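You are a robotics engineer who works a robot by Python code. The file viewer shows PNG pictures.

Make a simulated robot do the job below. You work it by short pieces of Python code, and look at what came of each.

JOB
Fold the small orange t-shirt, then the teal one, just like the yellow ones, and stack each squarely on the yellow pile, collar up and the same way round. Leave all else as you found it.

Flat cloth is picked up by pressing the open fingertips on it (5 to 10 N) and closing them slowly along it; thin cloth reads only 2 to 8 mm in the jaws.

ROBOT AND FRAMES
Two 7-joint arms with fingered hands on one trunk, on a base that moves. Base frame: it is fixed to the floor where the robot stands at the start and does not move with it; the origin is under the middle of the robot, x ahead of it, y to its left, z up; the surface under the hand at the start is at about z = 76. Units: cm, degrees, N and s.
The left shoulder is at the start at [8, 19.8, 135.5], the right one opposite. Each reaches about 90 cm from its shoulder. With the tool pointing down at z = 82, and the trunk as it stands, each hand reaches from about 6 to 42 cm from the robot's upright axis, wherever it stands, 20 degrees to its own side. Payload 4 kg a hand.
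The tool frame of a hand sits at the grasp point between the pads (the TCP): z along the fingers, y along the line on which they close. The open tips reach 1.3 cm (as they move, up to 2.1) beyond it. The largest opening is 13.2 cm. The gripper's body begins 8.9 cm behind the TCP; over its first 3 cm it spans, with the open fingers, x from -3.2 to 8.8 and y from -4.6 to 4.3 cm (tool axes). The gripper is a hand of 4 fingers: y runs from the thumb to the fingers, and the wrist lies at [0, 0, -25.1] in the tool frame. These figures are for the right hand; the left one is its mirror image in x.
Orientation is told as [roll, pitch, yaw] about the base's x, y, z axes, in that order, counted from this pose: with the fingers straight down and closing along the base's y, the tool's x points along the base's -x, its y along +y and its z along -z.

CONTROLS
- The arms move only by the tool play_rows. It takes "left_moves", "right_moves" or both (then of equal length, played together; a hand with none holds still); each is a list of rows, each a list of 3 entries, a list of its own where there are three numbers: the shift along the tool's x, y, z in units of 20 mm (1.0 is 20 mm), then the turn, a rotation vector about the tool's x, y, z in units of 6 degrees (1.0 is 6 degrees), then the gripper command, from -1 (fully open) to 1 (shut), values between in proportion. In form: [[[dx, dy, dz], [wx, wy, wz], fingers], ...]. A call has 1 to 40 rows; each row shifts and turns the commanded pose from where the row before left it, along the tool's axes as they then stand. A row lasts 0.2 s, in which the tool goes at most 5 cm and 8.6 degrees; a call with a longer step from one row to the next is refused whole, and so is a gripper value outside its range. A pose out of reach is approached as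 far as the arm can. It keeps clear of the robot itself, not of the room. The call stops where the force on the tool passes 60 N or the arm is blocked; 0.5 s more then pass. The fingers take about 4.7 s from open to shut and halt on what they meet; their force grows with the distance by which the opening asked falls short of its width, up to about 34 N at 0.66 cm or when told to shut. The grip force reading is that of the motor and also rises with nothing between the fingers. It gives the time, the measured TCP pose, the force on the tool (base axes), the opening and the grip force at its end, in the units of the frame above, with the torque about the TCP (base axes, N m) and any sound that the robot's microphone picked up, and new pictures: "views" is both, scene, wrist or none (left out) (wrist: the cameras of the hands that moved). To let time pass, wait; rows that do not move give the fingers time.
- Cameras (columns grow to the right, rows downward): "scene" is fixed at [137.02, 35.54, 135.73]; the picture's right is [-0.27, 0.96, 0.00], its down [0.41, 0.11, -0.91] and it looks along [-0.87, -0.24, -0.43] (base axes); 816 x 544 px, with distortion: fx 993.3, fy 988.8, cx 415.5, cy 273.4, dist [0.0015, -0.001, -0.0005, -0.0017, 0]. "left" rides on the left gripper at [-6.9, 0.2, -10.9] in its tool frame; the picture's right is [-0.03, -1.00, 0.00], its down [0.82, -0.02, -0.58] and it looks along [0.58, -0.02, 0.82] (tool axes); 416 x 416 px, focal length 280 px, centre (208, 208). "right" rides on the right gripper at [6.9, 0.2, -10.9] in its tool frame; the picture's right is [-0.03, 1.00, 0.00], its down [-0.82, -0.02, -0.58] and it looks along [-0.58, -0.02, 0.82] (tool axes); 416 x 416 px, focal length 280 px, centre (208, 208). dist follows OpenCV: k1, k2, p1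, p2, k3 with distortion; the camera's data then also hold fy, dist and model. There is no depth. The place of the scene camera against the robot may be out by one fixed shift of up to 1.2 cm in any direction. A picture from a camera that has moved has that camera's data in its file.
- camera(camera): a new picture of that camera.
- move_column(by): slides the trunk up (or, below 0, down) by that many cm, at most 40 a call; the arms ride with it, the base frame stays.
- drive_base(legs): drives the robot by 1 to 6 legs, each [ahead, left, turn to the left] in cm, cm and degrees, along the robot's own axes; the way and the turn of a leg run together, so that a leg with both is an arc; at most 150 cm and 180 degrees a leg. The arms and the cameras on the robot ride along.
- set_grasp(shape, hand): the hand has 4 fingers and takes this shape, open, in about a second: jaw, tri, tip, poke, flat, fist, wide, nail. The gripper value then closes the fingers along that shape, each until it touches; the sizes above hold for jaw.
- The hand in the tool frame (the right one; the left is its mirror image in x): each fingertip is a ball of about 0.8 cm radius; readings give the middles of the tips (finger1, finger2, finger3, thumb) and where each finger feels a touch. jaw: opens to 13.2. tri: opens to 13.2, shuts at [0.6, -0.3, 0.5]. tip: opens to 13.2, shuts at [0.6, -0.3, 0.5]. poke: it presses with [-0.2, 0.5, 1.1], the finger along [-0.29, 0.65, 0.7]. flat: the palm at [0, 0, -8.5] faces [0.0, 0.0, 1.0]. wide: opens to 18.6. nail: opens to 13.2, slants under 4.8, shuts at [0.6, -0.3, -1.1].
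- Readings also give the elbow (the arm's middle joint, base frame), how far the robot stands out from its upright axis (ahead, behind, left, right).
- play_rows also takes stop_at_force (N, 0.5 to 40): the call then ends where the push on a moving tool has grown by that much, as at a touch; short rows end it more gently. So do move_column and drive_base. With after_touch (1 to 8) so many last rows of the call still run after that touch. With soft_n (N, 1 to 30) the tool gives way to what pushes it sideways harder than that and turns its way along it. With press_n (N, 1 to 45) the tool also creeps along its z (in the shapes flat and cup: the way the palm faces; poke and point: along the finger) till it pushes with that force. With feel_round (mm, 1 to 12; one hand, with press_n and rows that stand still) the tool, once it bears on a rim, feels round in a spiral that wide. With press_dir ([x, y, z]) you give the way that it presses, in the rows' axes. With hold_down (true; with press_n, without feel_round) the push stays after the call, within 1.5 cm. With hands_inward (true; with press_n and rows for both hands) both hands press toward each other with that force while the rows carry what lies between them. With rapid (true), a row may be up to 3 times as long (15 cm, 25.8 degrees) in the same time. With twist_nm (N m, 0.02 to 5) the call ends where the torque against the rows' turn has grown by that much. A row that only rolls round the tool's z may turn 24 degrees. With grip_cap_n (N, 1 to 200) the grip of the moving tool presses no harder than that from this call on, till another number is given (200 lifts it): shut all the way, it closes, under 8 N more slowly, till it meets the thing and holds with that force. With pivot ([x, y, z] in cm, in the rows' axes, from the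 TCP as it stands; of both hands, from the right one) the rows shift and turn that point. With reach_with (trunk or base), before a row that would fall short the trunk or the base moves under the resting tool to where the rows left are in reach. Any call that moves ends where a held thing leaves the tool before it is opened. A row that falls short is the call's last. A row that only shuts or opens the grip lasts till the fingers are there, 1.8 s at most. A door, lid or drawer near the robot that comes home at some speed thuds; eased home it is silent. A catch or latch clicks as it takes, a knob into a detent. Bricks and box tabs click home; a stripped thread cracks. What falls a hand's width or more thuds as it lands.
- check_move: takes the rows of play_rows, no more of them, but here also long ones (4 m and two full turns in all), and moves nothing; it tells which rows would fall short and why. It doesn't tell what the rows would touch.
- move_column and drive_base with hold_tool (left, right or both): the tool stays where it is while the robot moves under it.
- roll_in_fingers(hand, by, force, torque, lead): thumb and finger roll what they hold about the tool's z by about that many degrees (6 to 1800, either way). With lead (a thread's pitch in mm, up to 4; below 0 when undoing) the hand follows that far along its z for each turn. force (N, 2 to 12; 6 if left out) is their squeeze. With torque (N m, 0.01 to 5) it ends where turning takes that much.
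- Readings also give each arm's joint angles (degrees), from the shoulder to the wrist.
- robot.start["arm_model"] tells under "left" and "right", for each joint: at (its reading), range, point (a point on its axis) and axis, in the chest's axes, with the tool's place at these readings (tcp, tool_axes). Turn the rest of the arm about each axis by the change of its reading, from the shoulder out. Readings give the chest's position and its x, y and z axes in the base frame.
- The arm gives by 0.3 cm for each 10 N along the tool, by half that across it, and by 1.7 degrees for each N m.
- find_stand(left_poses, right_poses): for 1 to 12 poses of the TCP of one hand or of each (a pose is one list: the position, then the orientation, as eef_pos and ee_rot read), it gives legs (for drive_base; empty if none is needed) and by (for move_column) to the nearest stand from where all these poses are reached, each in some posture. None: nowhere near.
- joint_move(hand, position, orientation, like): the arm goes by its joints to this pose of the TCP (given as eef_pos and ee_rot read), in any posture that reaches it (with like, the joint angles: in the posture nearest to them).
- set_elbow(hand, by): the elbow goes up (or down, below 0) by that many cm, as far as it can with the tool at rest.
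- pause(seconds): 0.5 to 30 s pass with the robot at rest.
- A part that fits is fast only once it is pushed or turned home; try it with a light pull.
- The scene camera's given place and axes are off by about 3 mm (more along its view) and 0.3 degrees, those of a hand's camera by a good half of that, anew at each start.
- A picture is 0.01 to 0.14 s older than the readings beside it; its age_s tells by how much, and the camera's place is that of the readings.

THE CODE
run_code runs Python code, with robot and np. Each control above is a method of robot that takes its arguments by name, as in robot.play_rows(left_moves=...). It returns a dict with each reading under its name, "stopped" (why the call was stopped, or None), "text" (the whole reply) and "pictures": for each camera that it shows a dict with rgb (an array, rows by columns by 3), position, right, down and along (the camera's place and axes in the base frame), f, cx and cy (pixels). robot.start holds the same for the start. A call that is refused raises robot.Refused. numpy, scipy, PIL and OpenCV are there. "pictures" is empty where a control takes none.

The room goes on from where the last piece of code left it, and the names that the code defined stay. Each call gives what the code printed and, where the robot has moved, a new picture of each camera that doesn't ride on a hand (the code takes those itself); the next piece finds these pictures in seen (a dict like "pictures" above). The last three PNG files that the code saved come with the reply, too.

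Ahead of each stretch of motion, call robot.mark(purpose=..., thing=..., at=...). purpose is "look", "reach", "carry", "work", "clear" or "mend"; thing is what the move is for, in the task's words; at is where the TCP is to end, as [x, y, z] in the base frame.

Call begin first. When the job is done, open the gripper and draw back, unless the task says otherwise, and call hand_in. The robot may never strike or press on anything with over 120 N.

Request:
begin()

```text
The code runs in /workdir/runs/start0.
t: 0.0
left_eef_pos: [35.25, 37.88, 97.15]
left_ee_rot: [0.1, 0.0, -0.1]
left_wrist_force: [0.0, 0.0, 0.0]
left_wrist_torque: [0.0, 0.0, 0.0]
left_gripper_width: 13.2
left_gripper_force: 0.1
left_shape: jaw
left_fingertips: [[-1.8, 7.43, 0.5], [1.8, 7.4, 0.51], [1.74, -7.4, 0.5], [-1.76, -7.37, 0.46]]
left_joint angles: [33.6, -39.2, 82.0, 72.5, 65.5, -154.5, 121.9]
left_elbow: [10.9, 21.7, 112.6]
right_eef_pos: [38.69, -3.74, 88.96]
right_ee_rot: [0.0, 0.1, 0.0]
right_wrist_force: [0.0, 0.0, 0.0]
right_wrist_torque: [0.0, 0.0, 0.0]
right_gripper_width: 13.2
right_gripper_force: 0.1
right_shape: jaw
right_fingertips: [[1.75, 7.42, 0.5], [-1.8, 7.44, 0.54], [-1.87, -7.45, 0.47], [1.79, -7.41, 0.57]]
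right_joint angles: [-27.5, -26.7, 58.5, 76.3, 127.2, 138.5, 64.7]
right_elbow: [11.9, -17.7, 108.1]
trunk travel left (down, up): [-76.4, 7.6]
robot x, y, heading: [0.07, -0.4, -0.2]
stands out: [45.0, 28.0, 46.0, 31.0]
chest position: [0.16, 0.08, 135.44]
chest axes: [[1.0, 0.0, -0.0012], [0.0, 1.0, -0.0006], [0.0012, 0.0006, 1.0]]
at 0 s; pictures: scene
```

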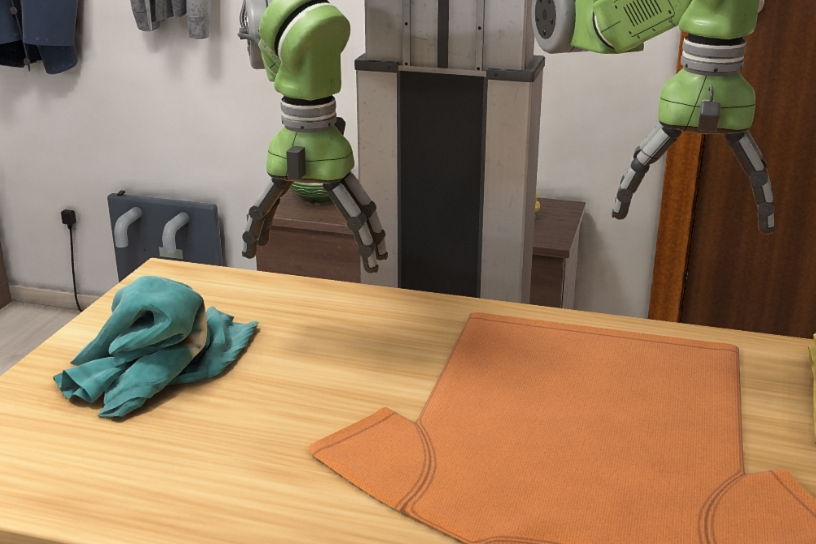

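```python
from PIL import Image
import json
print(robot.start.keys())
for k,v in robot.start.items():
    if k not in ('pictures','text'): print(k, v)
def save(p,name,s=1):
    im=Image.fromarray(p['rgb'])
    if s!=1: im=im.resize((int(im.width*s),int(im.height*s)),Image.LANCZOS)
    im.save(name)
P={}
for c in ['left','right','scene']:
    r=robot.camera(camera=c)
    p=r['pictures'][c]; P[c]=p
    print({k:v for k,v in p.items() if k!='rgb'})
    save(p,c+'0.png',2)
```

```text
dict_keys(['stopped', 'text', 't', 'left_eef_pos', 'left_ee_rot', 'left_wrist_force', 'left_wrist_torque', 'left_gripper_width', 'left_gripper_force', 'left_shape', 'left_fingertips', 'left_joint angles', 'left_elbow', 'right_eef_pos', 'right_ee_rot', 'right_wrist_force', 'right_wrist_torque', 'right_gripper_width', 'right_gripper_force', 'right_shape', 'right_fingertips', 'right_joint angles', 'right_elbow', 'trunk travel left (down, up)', 'robot x, y, heading', 'stands out', 'chest position', 'chest axes', 'pictures', 'arm_model'])
stopped None
t 0.0
left_eef_pos [35.25, 37.88, 97.15]
left_ee_rot [0.1, 0.0, -0.1]
left_wrist_force [0.0, 0.0, 0.0]
left_wrist_torque [0.0, 0.0, 0.0]
left_gripper_width 13.2
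left_gripper_force 0.1
left_shape jaw
left_fingertips [[-1.8, 7.43, 0.5], [1.8, 7.4, 0.51], [1.74, -7.4, 0.5], [-1.76, -7.37, 0.46]]
left_joint angles [33.6, -39.2, 82.0, 72.5, 65.5, -154.5, 121.9]
left_elbow [10.9, 21.7, 112.6]
right_eef_pos [38.69, -3.74, 88.96]
right_ee_rot [0.0, 0.1, 0.0]
right_wrist_force [0.0, 0.0, 0.0]
right_wrist_torque [0.0, 0.0, 0.0]
right_gripper_width 13.2
right_gripper_force 0.1
right_shape jaw
right_fingertips [[1.75, 7.42, 0.5], [-1.8, 7.44, 0.54], [-1.87, -7.45, 0.47], [1.79, -7.41, 0.57]]
right_joint angles [-27.5, -26.7, 58.5, 76.3, 127.2, 138.5, 64.7]
right_elbow [11.9, -17.7, 108.1]
trunk travel left (down, up) [-76.4, 7.6]
robot x, y, heading [0.07, -0.4, -0.2]
stands out [45.0, 28.0, 46.0, 31.0]
chest position [0.16, 0.08, 135.44]
chest axes [[1.0, 0.0, -0.0012], [0.0, 1.0, -0.0006], [0.0012, 0.0006, 1.0]]
arm_model {'left': {'at': [33.58, -39.2, 82.02, 72.51, 65.53, -154.47, 121.95], 'range': [[-107.0, 107.0], [-66.0, 124.0], [-26.0, 95.0], [2.0, 147.0], [-164.0, 164.0], [-164.0, 164.0], [-172.0, 172.0]], 'point': [[7.83, 19.66, 10.04], [7.84, 19.67, 0.03], [-0.99, 13.81, -12.99], [10.74, 21.59, -22.85], [19.37, 27.32, -21.91], [34.99, 37.69, -13.01], [35.0, 37.71, -20.01]], 'axis': [[-0.0012, -0.0006, 1.0], [0.5531, -0.8331, 0.0001], [0.5531, -0.8331, 0.0001], [0.5531, -0.8331, 0.0001], [-0.7525, -0.4997, -0.429], [-0.4597, -0.7357, 0.4975], [-0.0015, -0.0027, 1.0]], 'slides': [False, False, False, False, False, False, False], 'tcp': [35.02, 37.76, -38.15], 'tool_axes': [[-1.0, 0.001, -0.0015], [0.001, 1.0, 0.0027], [0.0015, 0.0027, -1.0]]}, 'right': {'at': [-27.55, -26.69, 58.52, 76.31, 127.17, 138.46, 64.74], 'range': [[-107.0, 107.0], [-66.0, 124.0], [-26.0, 95.0], [2.0, 147.0], [-164.0, 164.0], [-164.0, 164.0], [-172.0, 172.0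]], 'point': [[7.83, -19.84, 10.02], [7.84, -19.84, 0.01], [1.17, -23.32, -15.0], [11.75, -17.8, -27.36], [20.97, -12.99, -27.73], [38.45, -3.87, -21.24], [38.46, -3.87, -28.24]], 'axis': [[0.0012, 0.0006, -1.0], [0.4625, -0.8866, 0.0], [0.4625, -0.8866, 0.0], [0.4625, -0.8866, 0.0], [0.8422, 0.4393, 0.3125], [0.3705, 0.7834, -0.4991], [0.0013, 0.0007, -1.0]], 'slides': [False, False, False, False, False, False, False], 'tcp': [38.48, -3.85, -46.38], 'tool_axes': [[-1.0, 0.0003, -0.0013], [0.0003, 1.0, 0.0007], [0.0013, 0.0007, -1.0]]}}
{'position': array([ 42.05,  37.97, 108.04]), 'right': array([ 0.024 , -0.9997, -0.0016]), 'down': array([-0.8155, -0.0206,  0.5784]), 'along': array([-0.5783, -0.0126, -0.8158]), 'f': 280.5, 'cx': 208.0, 'cy': 208.0, 'age_s': 0.093}
{'position': array([31.93, -3.58, 99.97]), 'right': array([ 2.590e-02,  9.997e-01, -3.000e-04]), 'down': array([ 0.8167, -0.0208,  0.5766]), 'along': array([ 0.5764, -0.0151, -0.8171]), 'f': 280.5, 'cx': 208.0, 'cy': 208.0, 'age_s': 0.1}
{'position': array([137.02,  35.54, 135.73]), 'right': array([-0.2686,  0.9633,  0.    ]), 'down': array([ 0.4098,  0.1143, -0.905 ]), 'along': array([-0.8717, -0.2431, -0.4255]), 'f': 993.3, 'cx': 415.5, 'cy': 273.4, 'fy': 988.8, 'dist': array([ 0.0015, -0.001 , -0.0005, -0.0017,  0.    ]), 'model': 'radial', 'age_s': 0.102}
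at 0 s; pictures: left0.png, right0.png, scene0.png
```

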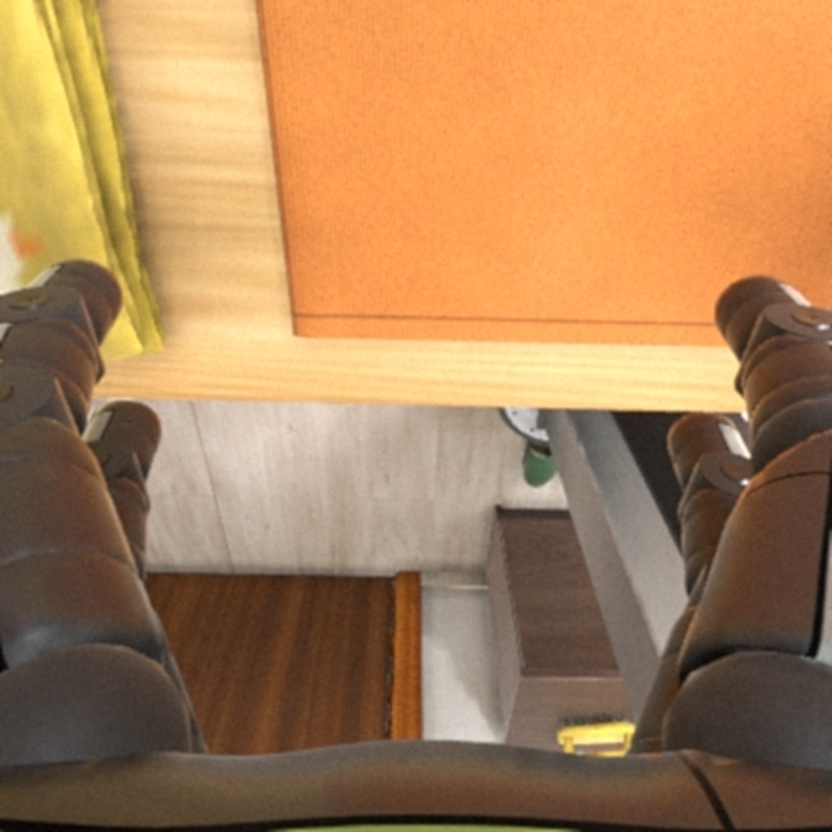

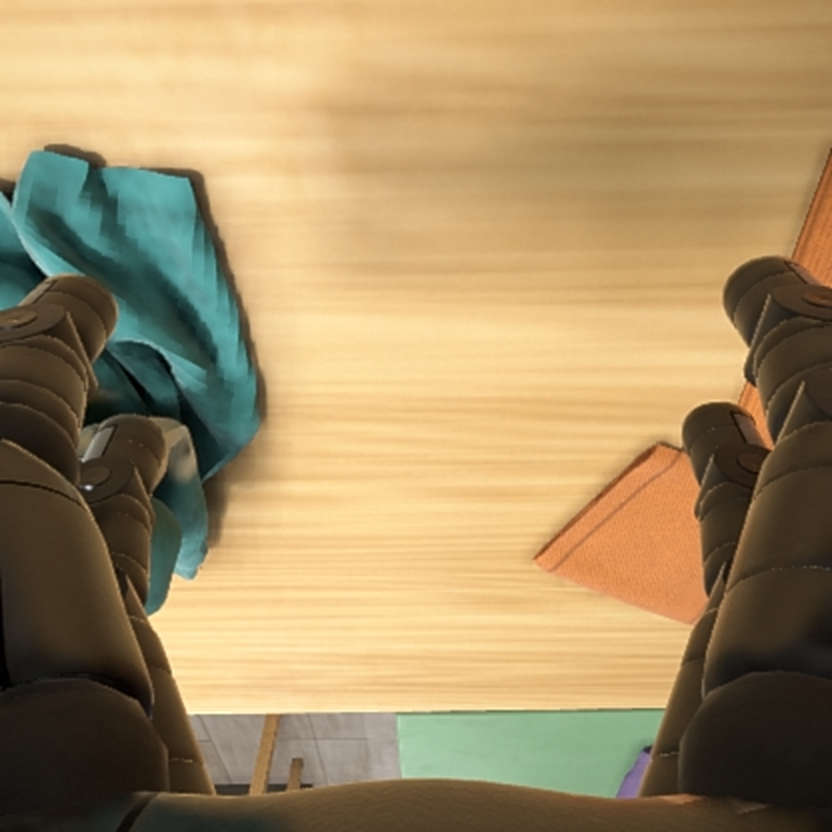

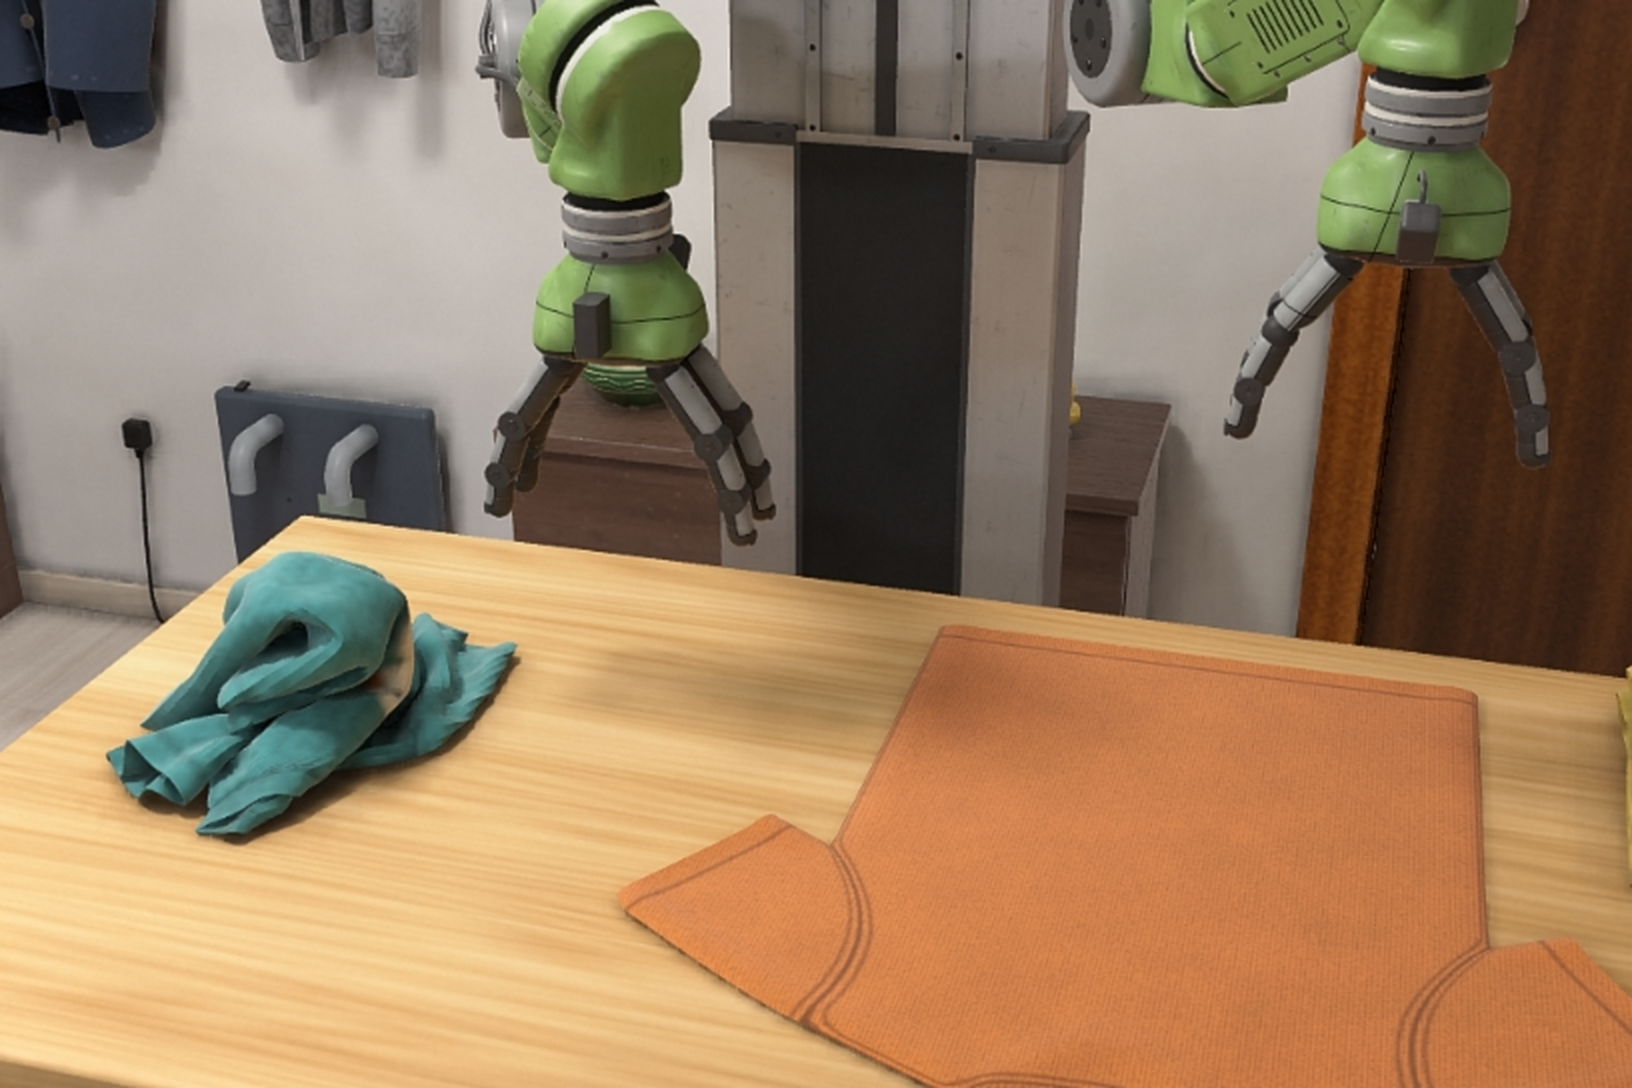

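```python
import cv2
from scipy.spatial.transform import Rotation as Rot
ZT=76.0
def ray(p,u,v):
    fy=p.get('fy',p['f'])
    x=(u-p['cx'])/p['f']; y=(v-p['cy'])/fy
    if 'dist' in p:
        pt=cv2.undistortPoints(np.array([[[u,v]]],float),np.array([[p['f'],0,p['cx']],[0,fy,p['cy']],[0,0,1]]),np.array(p['dist'],float))[0,0]
        x,y=pt
    d=np.array(p['along'])+x*np.array(p['right'])+y*np.array(p['down'])
    return np.array(p['position'],float),d/np.linalg.norm(d)
def onz(p,u,v,z=None):
    z=ZT if z is None else z
    o,d=ray(p,u,v); return o+d*(z-o[2])/d[2]
def proj(p,X):
    X=np.asarray(X,float); d=X-np.array(p['position'])
    zz=d@np.array(p['along']); x=d@np.array(p['right'])/zz; y=d@np.array(p['down'])/zz
    if 'dist' in p:
        k1,k2,p1,p2,k3=p['dist']; r2=x*x+y*y; s=1+k1*r2+k2*r2*r2
        x,y=x*s+2*p1*x*y+p2*(r2+2*x*x), y*s+p1*(r2+2*y*y)+2*p2*x*y
    u=p['cx']+p['f']*x; v=p['cy']+p.get('fy',p['f'])*y
    u=np.where(zz>0,u,-1e4); v=np.where(zz>0,v,-1e4)
    return np.stack([u,v],-1)
def tri(obs):
    A=np.zeros((3,3));b=np.zeros(3)
    for p,u,v in obs:
        o,d=ray(p,u,v);M=np.eye(3)-np.outer(d,d);A+=M;b+=M@o
    X=np.linalg.solve(A,b)
    return X,[float(np.linalg.norm(np.cross(X-ray(*ob)[0],ray(*ob)[1]))) for ob in obs]
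def top(p,name=None,xr=(15,95),yr=(-55,85),z=None,s=9,grid=10):
    z=ZT if z is None else z
    xs=xr[1]-np.arange(int((xr[1]-xr[0])*s))/s; ys=yr[1]-np.arange(int((yr[1]-yr[0])*s))/s
    Y,X=np.meshgrid(ys,xs); W=np.stack([X,Y,np.full_like(X,z)],-1)
    uv=proj(p,W).astype(np.float32)
    im=cv2.remap(p['rgb'],uv[...,0],uv[...,1],cv2.INTER_CUBIC)
    im=np.ascontiguousarray(im)
    if grid:
        ov=im.copy()
        for x in range(int(np.ceil(xr[0]/grid)*grid),int(xr[1])+1,grid):
            r=int(round((xr[1]-x)*s)); cv2.line(ov,(0,r),(im.shape[1],r),(0,0,255),1); cv2.putText(im,str(x),(2,r-2),0,0.45,(255,255,255),1); cv2.putText(ov,str(x),(2,r-2),0,0.45,(255,255,255),1)
        for y in range(int(np.ceil(yr[0]/grid)*grid),int(yr[1])+1,grid):
            c=int(round((yr[1]-y)*s)); cv2.line(ov,(c,0),(c,im.shape[0]),(0,0,255),1); cv2.putText(im,str(y),(c+2,12),0,0.45,(255,255,255),1); cv2.putText(ov,str(y),(c+2,12),0,0.45,(255,255,255),1)
        im=cv2.addWeighted(im,0.65,ov,0.35,0)
    if name: Image.fromarray(im).save(name)
    return im
top(P['scene'],'t1.png'); top(P['left'],'t2.png'); top(P['right'],'t3.png')
S=P['scene']
for n,(u,v) in dict(hemR=(471,313),hemL=(738.5,346),pitR=(417,423),pitL=(744,474),slR_low=(386,407),slR_top=(308,449),shR=(403,513),slL_low=(785,469),tabcorner=(151,258)).items():
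    print(n,onz(S,u,v).round(1))
print(tri([(S,738.5,346),(P['left'],147,167.5)]))
print(tri([(S,308,449),(P['right'],266.5,280)]))
print(tri([(S,386,407),(P['right'],329,221)]))
```

```text
hemR [24.4 11.7 76. ]
hemL [24.2 45.1 76. ]
pitR [51.  11.7 76. ]
pitL [51.  45.3 76. ]
slR_low [48.9  7.6 76. ]
slR_top [58.6  2.2 76. ]
shR [65.8 14.5 76. ]
slL_low [49.1 49.2 76. ]
tabcorner [ 19.9 -37.2  76. ]
(array([25.942041  , 45.07465146, 76.92128361]), [0.08570396301921, 0.0857039630192073])
(array([59.49685943,  2.79869065, 76.72586669]), [0.16858519100415245, 0.16858519100415953])
(array([50.17935126,  8.25762627, 76.98412033]), [0.23737452475293125, 0.23737452475293258])
at 0 s; pictures: t1.png, t2.png, t3.png
```

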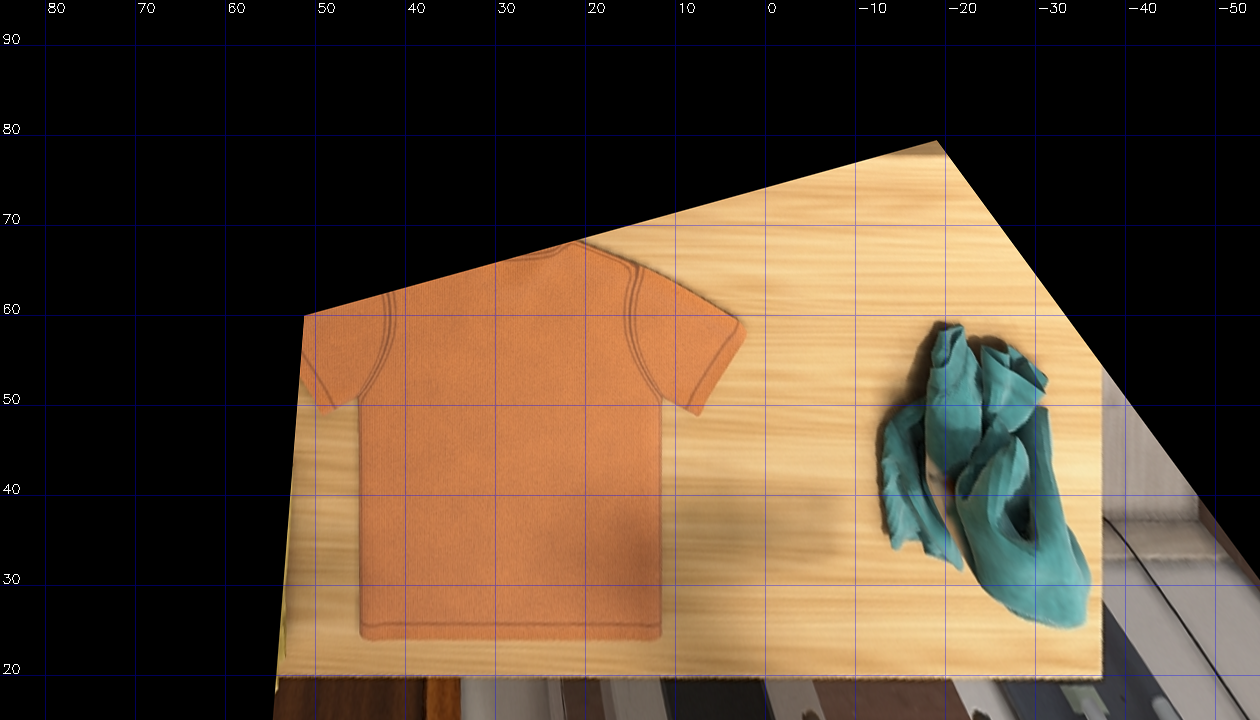

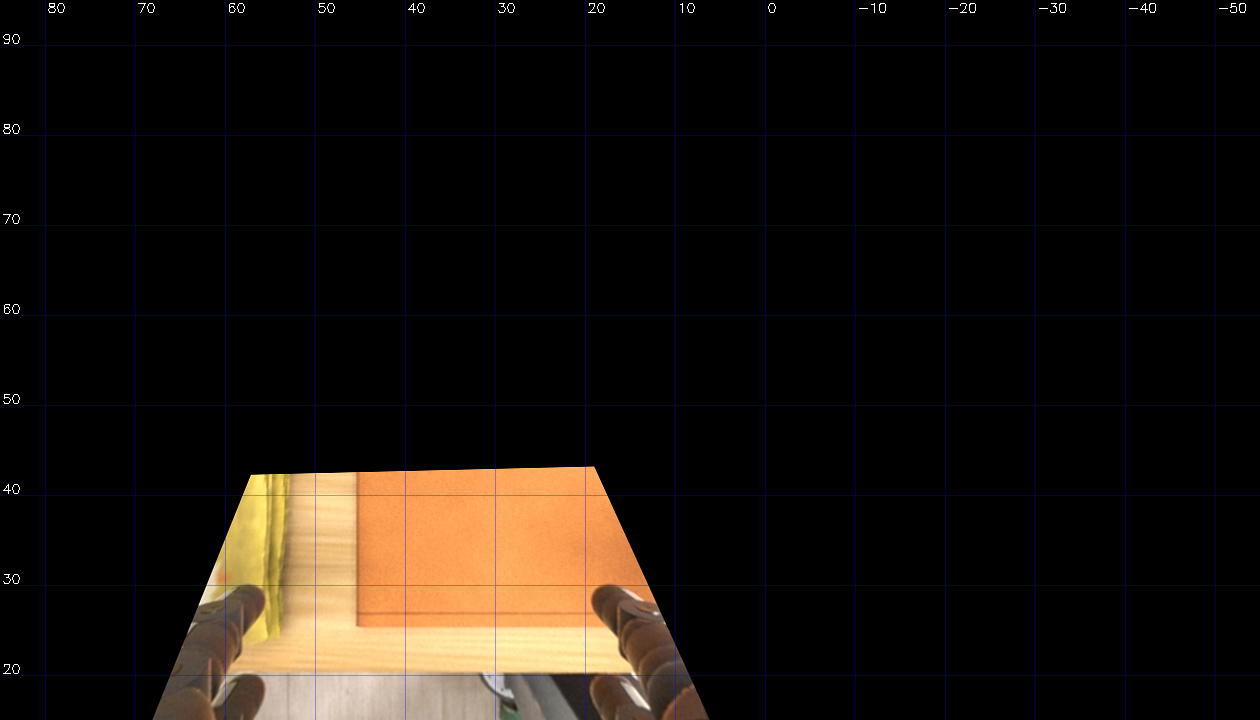

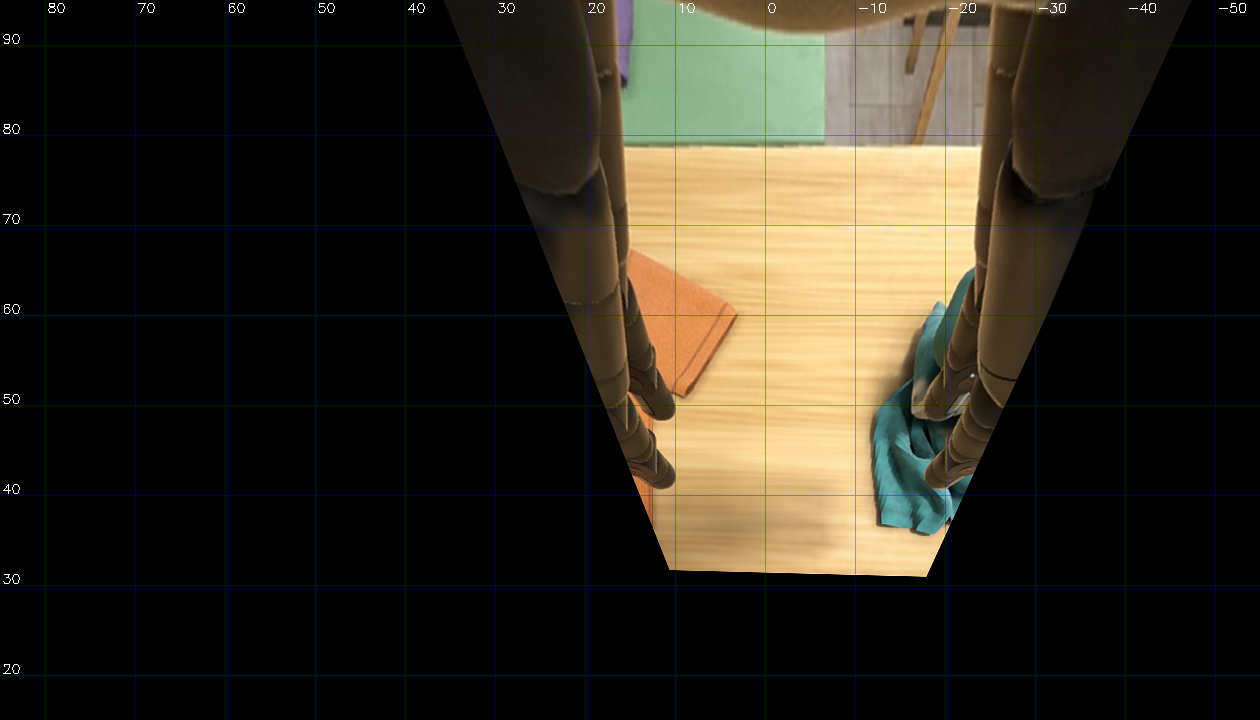

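```python
import time
R0=np.diag([-1.,1,-1])
def Rm(rpy): return Rot.from_euler('xyz',rpy,degrees=True).as_matrix()@R0
def rpy(R): return Rot.from_matrix(R@R0).as_euler('xyz',degrees=True)
ST=dict(robot.start)
def upd(r):
    global ST
    for k,v in r.items():
        if k not in('pictures',): ST[k]=v
    return r
def pose(h): return np.array(ST[h+'_eef_pos'],float),Rm(ST[h+'_ee_rot'])
GR={'left':-1.,'right':-1.}
def g_of(w): return float(np.clip(1-2*w/13.2,-1,1))
def to_rows(p0,Ra,seq):
    rows=[]
    for p,R,g in seq:
        d=Ra.T@(p-p0)/2.0; w=Rot.from_matrix(Ra.T@R).as_rotvec(degrees=True)/6
        rows.append([d.tolist(),w.tolist(),float(g)]); p0,Ra=p,R
    return rows
def chk(h,p,R):
    p0,Ra=pose(h)
    r=robot.check_move(**{h+'_moves':to_rows(p0,Ra,[(np.array(p,float),R,GR[h])])})
    return r
for p,o in [((45,60,100),(0,0,0)),((40,62,105),(0,-20,0)),((36,62,102),(0,-30,0))]:
    print(p,o,chk('left',p,Rm(o))['text'])
AM=robot.start['arm_model']
def fk(h,q):
    m=AM[h]; T=np.eye(4); pts=[]
    for i in range(7):
        a=np.array(m['axis'][i]); c=np.array(m['point'][i])
        pts.append(T[:3,:3]@c+T[:3,3])
        Ri=Rot.from_rotvec(a/np.linalg.norm(a)*np.radians(q[i]-m['at'][i])).as_matrix()
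        Ti=np.eye(4);Ti[:3,:3]=Ri;Ti[:3,3]=c-Ri@c
        T=T@Ti
    return T[:3,:3]@np.array(m['tcp'])+T[:3,3], T[:3,:3]@np.array(m['tool_axes']).T, np.array(pts)
for h in AM:
    print(h,fk(h,np.zeros(7)))
```

```text
(45, 60, 100) (0, 0, 0) every row is in reach
left fingertips at the last pose, as now bent (base frame): [[46.7, 67.3, 99.6], [43.1, 67.3, 99.6], [43.1, 52.5, 99.6], [46.7, 52.5, 99.6]]
(40, 62, 105) (0, -20, 0) every row is in reach
left fingertips at the last pose, as now bent (base frame): [[41.7, 69.3, 105.2], [38.3, 69.3, 104.0], [38.4, 54.5, 104.0], [41.7, 54.5, 105.2]]
(36, 62, 102) (0, -30, 0) every row is in reach
left fingertips at the last pose, as now bent (base frame): [[37.7, 69.3, 102.6], [34.6, 69.3, 100.8], [34.6, 54.5, 100.8], [37.7, 54.5, 102.6]]
left (array([  7.94365508,  19.74203381, -89.21650966]), array([[-3.52432319e-06,  1.00000346e+00,  1.17313560e-03],
       [ 1.00000133e+00, -1.42158519e-06,  7.67383685e-04],
       [ 7.64677677e-04,  1.17163413e-03, -1.00000379e+00]]), array([[ 7.83000000e+00,  1.96600000e+01,  1.00400000e+01],
       [ 7.84254486e+00,  1.96704463e+01,  3.00033216e-02],
       [ 7.85682827e+00,  1.96848000e+01, -1.67577449e+01],
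       [ 1.14771174e+01,  1.96906216e+01, -3.35575774e+01],
       [ 7.89353732e+00,  1.96973922e+01, -4.33223769e+01],
       [ 7.91415469e+00,  1.97148630e+01, -6.40764263e+01],
       [ 7.92135962e+00,  1.97209025e+01, -7.10764557e+01]]))
right (array([  7.93366986, -19.77168837, -89.23879625]), array([[ 2.96917636e-06,  9.99999675e-01,  1.10984326e-03],
       [ 1.00000064e+00, -4.65927848e-06,  7.03353494e-04],
       [ 7.03147082e-04,  1.10944937e-03, -1.00000023e+00]]), array([[ 7.83000000e+00, -1.98400000e+01,  1.00200000e+01],
       [ 7.83745024e+00, -1.98383884e+01,  9.99790726e-03],
       [ 7.85536638e+00, -1.98284206e+01, -1.67798496e+01],
       [ 1.14731605e+01, -1.98172322e+01, -3.35753204e+01],
       [ 7.88246524e+00, -1.98107932e+01, -4.33420121e+01],
       [ 7.90137357e+00, -1.97970014e+01, -6.40988026e+01],
       [ 7.90623637e+00, -1.97880314e+01, -7.10988023e+01]]))
at 0 s; pictures: scene
```

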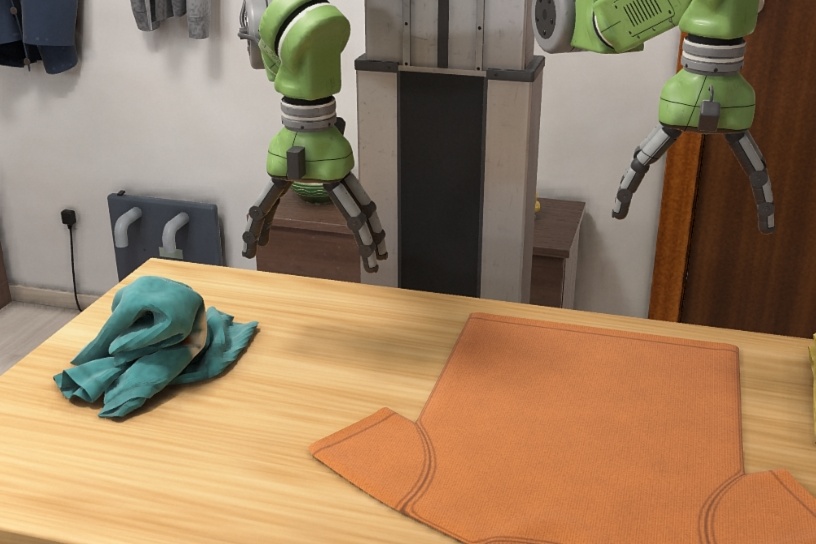

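```python
from scipy.spatial.transform import Slerp
from scipy.interpolate import CubicSpline, PchipInterpolator
def lin(p0,Ra,g0,p1,Rb,g1,n):
    sl=Slerp([0,1],Rot.from_matrix([Ra,Rb])); out=[]
    for i in range(1,n+1):
        t=i/n; out.append((p0+(np.array(p1,float)-p0)*t,sl(t).as_matrix(),g0+(g1-g0)*t))
    return out
def ang(Ra,Rb): return np.degrees(Rot.from_matrix(Ra.T@Rb).magnitude())
def plan(ways,v=3.5,w=7.0,start=None):
    # ways: {hand:[(pos,R or rpy or None,g or None),...]}, same number of waypoints per hand
    seq={h:[] for h in ways}; cur={h:(start[h] if start else (*pose(h),GR[h])) for h in ways}
    K=len(next(iter(ways.values())))
    for k in range(K):
        n=1; tg={}
        for h in ways:
            wp=ways[h][k]; p,R,g=wp[:3]
            p=cur[h][0] if p is None else np.array(p,float)
            R=cur[h][1] if R is None else (np.array(R) if np.ndim(R)==2 else Rm(R))
            g=cur[h][2] if g is None else g
            vv=wp[3] if len(wp)>3 else v
            tg[h]=(p,R,g)
            n=max(n,int(np.ceil(np.linalg.norm(p-cur[h][0])/vv-1e-6)),int(np.ceil(ang(cur[h][1],R)/w-1e-6)))
        for h in ways:
            seq[h]+=lin(cur[h][0],cur[h][1],cur[h][2],*tg[h],n); cur[h]=tg[h]
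    return seq
def brief(r,hs=('left','right')):
    print('t',r.get('t'),'stopped:',r.get('stopped'))
    for h in hs:
        if h+'_eef_pos' in r: print(' ',h,r[h+'_eef_pos'],r[h+'_ee_rot'],'F',r[h+'_wrist_force'],'w',r[h+'_gripper_width'],'gf',r[h+'_gripper_force'],'q',r[h+'_joint angles'],'el',r[h+'_elbow'])
def check(seq):
    n=len(next(iter(seq.values()))); idx=list(range(n)) if n<=40 else sorted(set(np.linspace(0,n-1,40).round().astype(int)))
    r=robot.check_move(**{h+'_moves':to_rows(*pose(h),[s[i] for i in idx]) for h,s in seq.items()})
    return r['text']
def play(seq,quiet=False,**kw):
    n=len(next(iter(seq.values()))); r=None
    rows={h:to_rows(*pose(h),s) for h,s in seq.items()}
    for i in range(0,n,40):
        if i: rows={h:[None]*i+to_rows(*pose(h),s[i:]) for h,s in seq.items()}
        k=dict(kw)
        if i+40<n: k.pop('views',None)
        r=upd(robot.play_rows(**{h+'_moves':rw[i:i+40] for h,rw in rows.items()},**k))
        for h in seq: GR[h]=seq[h][min(i+40,n)-1][2]
        if r['stopped']: break
    if not quiet: brief(r,seq.keys())
    return r
def cam(c): return robot.camera(camera=c)['pictures'][c]
robot.mark(purpose='look',thing='yellow pile',at=[40,60,104])
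r=play(plan({'left':[((40,60,104),(0,-20,0),None)]}),views='wrist')
print(r['text'])
L1=cam('left'); save(L1,'a.png',2.5); top(L1,'b.png',xr=(15,65),yr=(35,90),z=79,s=18,grid=5)
```

```text
t 2.0 stopped: None
  left [39.95, 60.09, 103.96] [-0.1, -19.9, 0.1] F [-1.5, -0.7, -1.1] w 13.2 gf 0.0 q [60.0, 2.4, 68.5, 47.1, 69.2, -136.1, 88.2] el [16.9, 35.1, 116.6]
t: 2.0
left_eef_pos: [39.95, 60.09, 103.96]
left_ee_rot: [-0.1, -19.9, 0.1]
left_wrist_force: [-1.5, -0.7, -1.1]
left_wrist_torque: [0.23, -0.36, 0.19]
left_gripper_width: 13.2
left_gripper_force: 0.0
left_shape: jaw
left_fingertips: [[-1.8, 7.43, 0.5], [1.8, 7.4, 0.51], [1.74, -7.4, 0.5], [-1.76, -7.37, 0.46]]
left_joint angles: [60.0, 2.4, 68.5, 47.1, 69.2, -136.1, 88.2]
left_elbow: [16.9, 35.1, 116.6]
right_eef_pos: [38.67, -3.7, 88.96]
right_ee_rot: [-0.1, 0.1, 0.0]
right_wrist_force: [0.5, -0.5, 0.2]
right_wrist_torque: [0.26, 0.03, 0.05]
right_gripper_width: 13.2
right_gripper_force: 0.1
right_shape: jaw
right_fingertips: [[1.75, 7.42, 0.5], [-1.8, 7.44, 0.54], [-1.87, -7.45, 0.47], [1.79, -7.41, 0.57]]
right_joint angles: [-27.5, -26.8, 58.5, 76.4, 127.2, 138.4, 64.7]
right_elbow: [11.8, -17.8, 108.1]
left joints allow a turn about the tool's z of: [280.0, -100.0]
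trunk travel left (down, up): [-76.4, 7.6]
robot x, y, heading: [0.07, -0.4, -0.2]
stands out: [44.0, 28.0, 68.0, 31.0]
chest position: [0.2, 0.22, 135.47]
chest axes: [[1.0, 0.0, -0.0015], [0.0, 1.0, -0.0016], [0.0015, 0.0016, 1.0]]
at 2 s; pictures: scene, a.png, b.png
```

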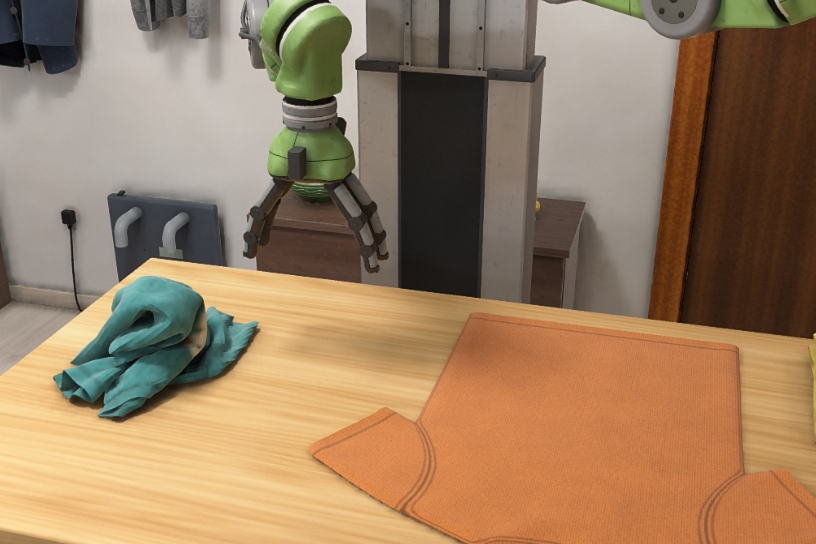

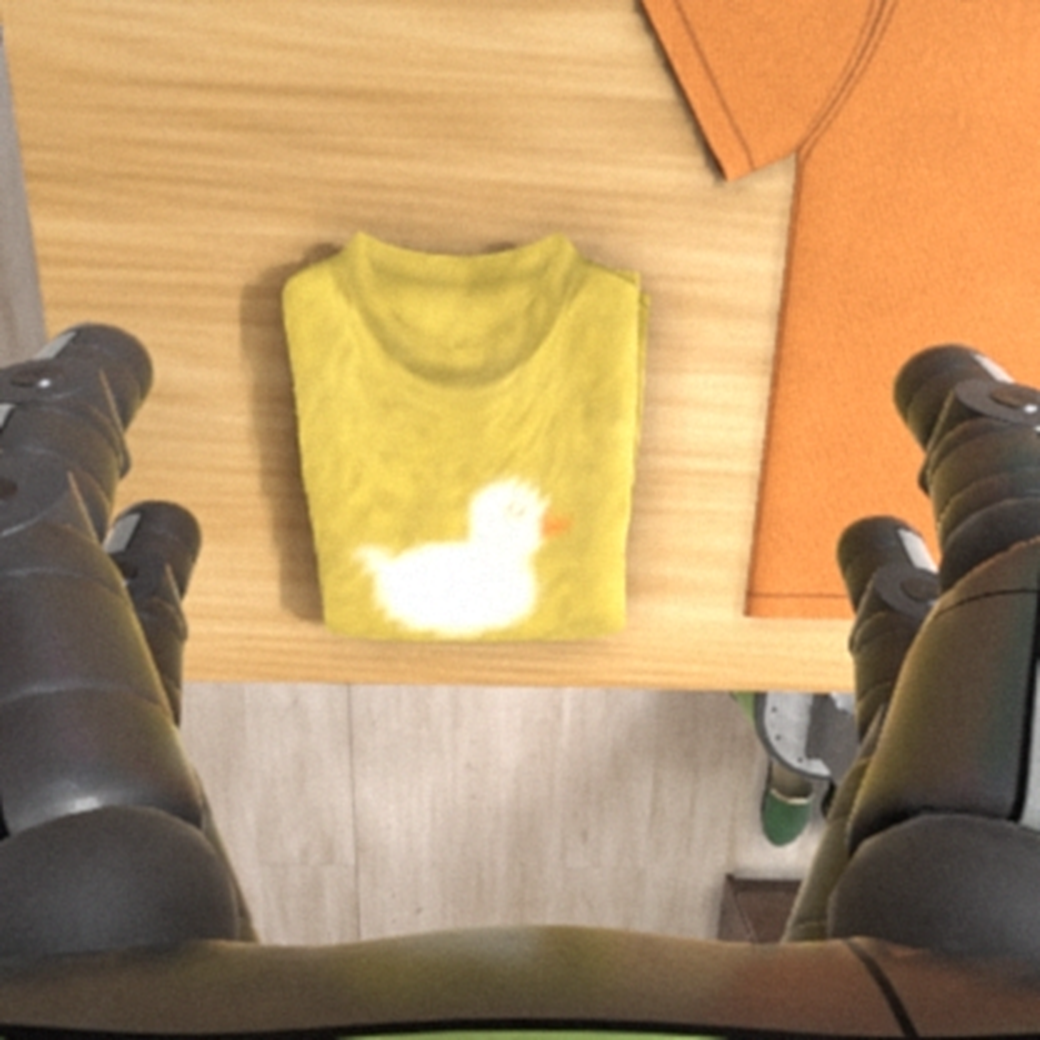

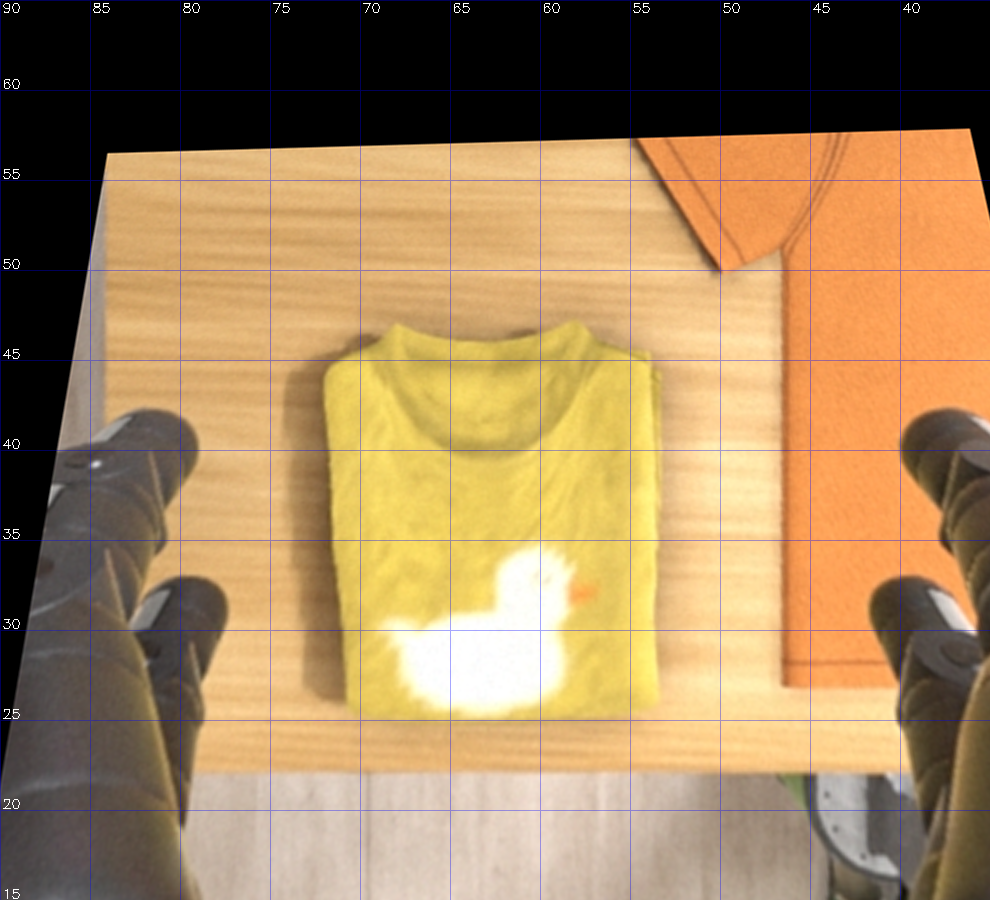

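```python
print('beak',tri([(P['left'],13,122),(L1,222.5,210)]))
print('hem corner',tri([(P['left'],147,167.5),(L1,298.7,246.3)]),tri([(P['left'],147,167.5),(L1,298.7,246.3),(S,738.5,346)]))
print('cuff',tri([(S,785,469),(L1,290.5,72.5)]), 'pit',tri([(S,744,474),(L1,319,60.5)]))
for z in (76.0,76.5):
    print(z,'table edge',onz(P['left'],208,202.5,z),onz(L1,208,274.5,z),onz(S,480,298.5,z))
for dz in (0,15):
  for h,p,o in [('right',(57,-15,78),(0,0,0)),('right',(57,15,78),(0,0,0)),('right',(57,15,78),(0,-25,0)),('right',(27,0,78),(0,0,0)),('left',(66,10,78),(0,0,0)),('left',(66,10,78),(0,-20,0)),('left',(27,0,78),(0,0,0))]:
    print(dz,h,p,o,chk(h,np.array(p)+[0,0,dz],Rm(o))['text'].split('\nleft fing')[0].split('\nright fing')[0])
```

```text
beak (array([32.2323331 , 57.61743988, 79.73544394]), [0.02342520756890329, 0.02342520756890189])
hem corner (array([25.64814426, 45.31090407, 76.28809671]), [0.044450861566625664, 0.04445086156663446]) (array([25.75814733, 45.22173623, 76.65337993]), [0.026955324217519876, 0.22971043401136168, 0.24534942016770744])
cuff (array([50.18260213, 49.15334656, 76.71892859]), [0.09928075736782649, 0.09928075736781986]) pit (array([51.74319263, 45.38711749, 76.40922249]), [0.20548596943138464, 0.20548596943137715])
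76.0 table edge [20.26846303 37.49757478 76.        ] [20.42112564 59.2698095  76.        ] [19.98646185 11.88366224 76.        ]
76.5 table edge [20.60837465 37.50494721 76.5       ] [20.69461287 59.28165493 76.5       ] [20.96614993 12.08168951 76.5       ]
0 right (57, -15, 78) (0, 0, 0) every row is in reach
0 right (57, 15, 78) (0, 0, 0) right hand would fall short: row 1 (row 1: the arm is stretched; short by 3.4 cm and 0.0 degrees; the last pose is in reach with the trunk moved by -10.0 cm; with reach_with the robot looks for a place from which the rows are in reach)
0 right (57, 15, 78) (0, -25, 0) every row is in reach
0 right (27, 0, 78) (0, 0, 0) every row is in reach
0 left (66, 10, 78) (0, 0, 0) left hand would fall short: row 1 (row 1: the arm is stretched; short by 3.0 cm and 1.0 degrees; the last pose is in reach with the trunk moved by -5.0 cm; with reach_with the robot looks for a place from which the rows are in reach)
0 left (66, 10, 78) (0, -20, 0) every row is in reach
0 left (27, 0, 78) (0, 0, 0) left hand would fall short: row 1 (row 1: the arm would meet the other arm; short by 1.7 cm and 1.0 degrees; the last pose is in reach with the trunk moved by -5.0 cm; with reach_with the robot looks for a place from which the rows are in reach)
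15 right (57, -15, 78) (0, 0, 0) every row is in reach
15 right (57, 15, 78) (0, 0, 0) every row is in reach
15 right (57, 15, 78) (0, -25, 0) every row is in reach
15 right (27, 0, 78) (0, 0, 0) every row is in reach
15 left (66, 10, 78) (0, 0, 0) every row is in reach
15 left (66, 10, 78) (0, -20, 0) every row is in reach
15 left (27, 0, 78) (0, 0, 0) left hand would fall short: row 1 (row 1: the arm would meet the robot's body; short by 31.1 cm and 10.0 degrees; another posture of the arm reaches the last pose; with reach_with the robot looks for a place from which the rows are in reach)
at 2 s; pictures: scene
```

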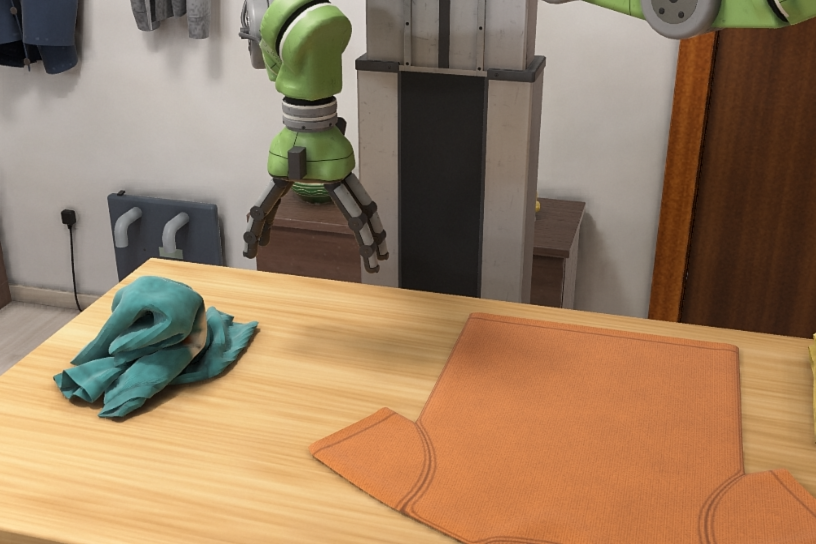

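```python
SOFF=np.array([0.5,0.1,0.0])
def scene():
    p=dict(cam('scene')); p['position']=np.array(p['position'])+SOFF; return p
S0=dict(S); S0['position']=np.array(S['position'])+SOFF
for n,(u,v) in dict(hemR=(470.5,313),hemL=(739,346),pitR=(417,423),pitL=(744,474),slR_low=(386,407),slR_top=(308,449),shR=(403,513),slL_low=(785,469),neck=(462,541)).items():
    print(n,onz(S0,u,v,76.4).round(1))
def Rz(a): return Rot.from_euler('z',a,degrees=True).as_matrix()
def Rx(a): return Rot.from_euler('x',a,degrees=True).as_matrix()
def Ry(a): return Rot.from_euler('y',a,degrees=True).as_matrix()
def asif(seq,b,dz):
    # targets as if the base stood at b=(x,y,heading) and the trunk were dz higher
    c=ST['robot x, y, heading']; out={}
    M=Rz(c[2]-b[2])
    for h,s in seq.items():
        out[h]=[(M@(p-np.array([b[0],b[1],dz]))+np.array([c[0],c[1],0]),M@R,g) for p,R,g in s]
    return out
def short(t): return ' | '.join(l for l in t.split('\n') if 'fingertips at' not in l)[:420]
def arc(pa,pb,H,ya,yb,ta,tb,n,g=1.):
    out=[]
    for i in range(1,n+1):
        t=i/n; s=(1-np.cos(np.pi*t))/2
        p=np.array(pa)+(np.array(pb)-np.array(pa))*s; p[2]+=H*np.sin(np.pi*t)
        out.append((p,Rz(ya+(yb-ya)*s)@Rx(ta+(tb-ta)*t)@R0,g))
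    return out
def testfold(b,dz,tilt=45):
    a={'left':[(np.array([28.5,42.5,90]),Rm((0,0,0)),0),(np.array([28.5,42.5,78.3]),Rm((0,0,0)),0)]+arc((28.5,41,78.3),(28.5,32.5,79.5),3,0,0,0,tilt,8),
       'right':[(np.array([57.6,49.4,90]),Rm((0,0,29)),0),(np.array([57.6,49.4,78.3]),Rm((0,0,29)),0)]+arc((58.3,48,78.3),(58.3,26.5,79.5),8,29,-29,0,tilt,8)}
    return short(check(asif(a,b,dz)))
for b,dz in [((0,12,45),-12),((0,15,30),-12),((0,22,30),-12),((0,22,15),-12),((0,25,0),-12),((0,18,45),-12),((0,22,30),-5)]:
    print(b,dz,testfold(b,dz))
```

```text
hemR [25.7 11.8 76.4]
hemL [25.5 45.2 76.4]
pitR [52.1 12.  76.4]
pitL [52.1 45.3 76.4]
slR_low [50.   7.9 76.4]
slR_top [59.6  2.5 76.4]
shR [66.8 14.7 76.4]
slL_low [50.2 49.2 76.4]
neck [69.1 20.9 76.4]
(0, 12, 45) -12 left hand would fall short: row 1, 2, 10 (row 1: the arm would meet the robot's body; short by 25.6 cm and 22.0 degrees; no clear posture reaches the last pose from here; it does with the base 0.0 cm ahead and 10.0 to the left and the trunk moved by -15.0; it does with the tool turned by [21.0, -21.0, 0.0] degrees about the base axes; with reach_with the robot looks for a place from which the rows are in reach) | rig
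(0, 15, 30) -12 left hand would fall short: row 1, 2, 3, 4, 5, 6, 7, 8, 9, 10 (row 1: the arm would meet the robot's body; short by 21.8 cm and 15.0 degrees; no clear posture reaches the last pose from here; it does with the base 0.0 cm ahead and -20.0 to the left; it does with the tool turned by [-26.0, -2.0, -15.0] degrees about the base axes; with reach_with the robot looks for a place from which the rows are in reach) | right ha
(0, 22, 30) -12 left hand would fall short: row 1, 2, 3, 4, 5, 6, 7, 8, 9, 10 (row 1: the arm would meet the robot's body; short by 31.1 cm and 20.0 degrees; no clear posture reaches the last pose from here; it does with the base 0.0 cm ahead and -20.0 to the left; with reach_with the robot looks for a place from which the rows are in reach) | right hand would fall short: row 9, 10 (row 9: joint 5 at its end (1 is at the shoulder); 
(0, 22, 15) -12 left hand would fall short: row 1, 2, 3, 4, 5, 6, 7, 8, 9, 10 (row 1: the arm would meet the robot's body; short by 25.3 cm and 13.0 degrees; no clear posture reaches the last pose from here; it does with the base 0.0 cm ahead and -20.0 to the left; it does with the tool turned by [-24.0, -9.0, -15.0] degrees about the base axes; with reach_with the robot looks for a place from which the rows are in reach) | right ha
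(0, 25, 0) -12 left hand would fall short: row 1, 2, 3, 4, 5, 6, 7, 8, 9, 10 (row 1: the arm would meet the robot's body; short by 24.8 cm and 11.0 degrees; no clear posture reaches the last pose from here; it does with the base -14.1 cm ahead and -14.1 to the left; it does with the tool turned by [-30.0, 0.0, 0.0] degrees about the base axes; with reach_with the robot looks for a place from which the rows are in reach) | right han
(0, 18, 45) -12 left hand would fall short: row 1, 2, 3, 4, 5, 6, 7, 8, 9, 10 (row 1: the arm would meet the robot's body; short by 34.2 cm and 27.0 degrees; no clear posture reaches the last pose from here; it does with the base 0.0 cm ahead and 10.0 to the left and the trunk moved by -15.0; with reach_with the robot looks for a place from which the rows are in reach) | right hand would fall short: row 9, 10 (row 9: joint 5 at its 
(0, 22, 30) -5 left hand would fall short: row 1, 2, 8, 9, 10 (row 1: the arm would meet the robot's body; short by 24.2 cm and 15.0 degrees; the last pose is in reach with the trunk moved by 5.0 cm; with reach_with the robot looks for a place from which the rows are in reach) | right hand would fall short: row 8, 9, 10 (row 8: joint 5 at its end (1 is at the shoulder); short by 2.7 cm and 7.0 degrees; another posture of the arm re
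at 2 s; pictures: scene
```

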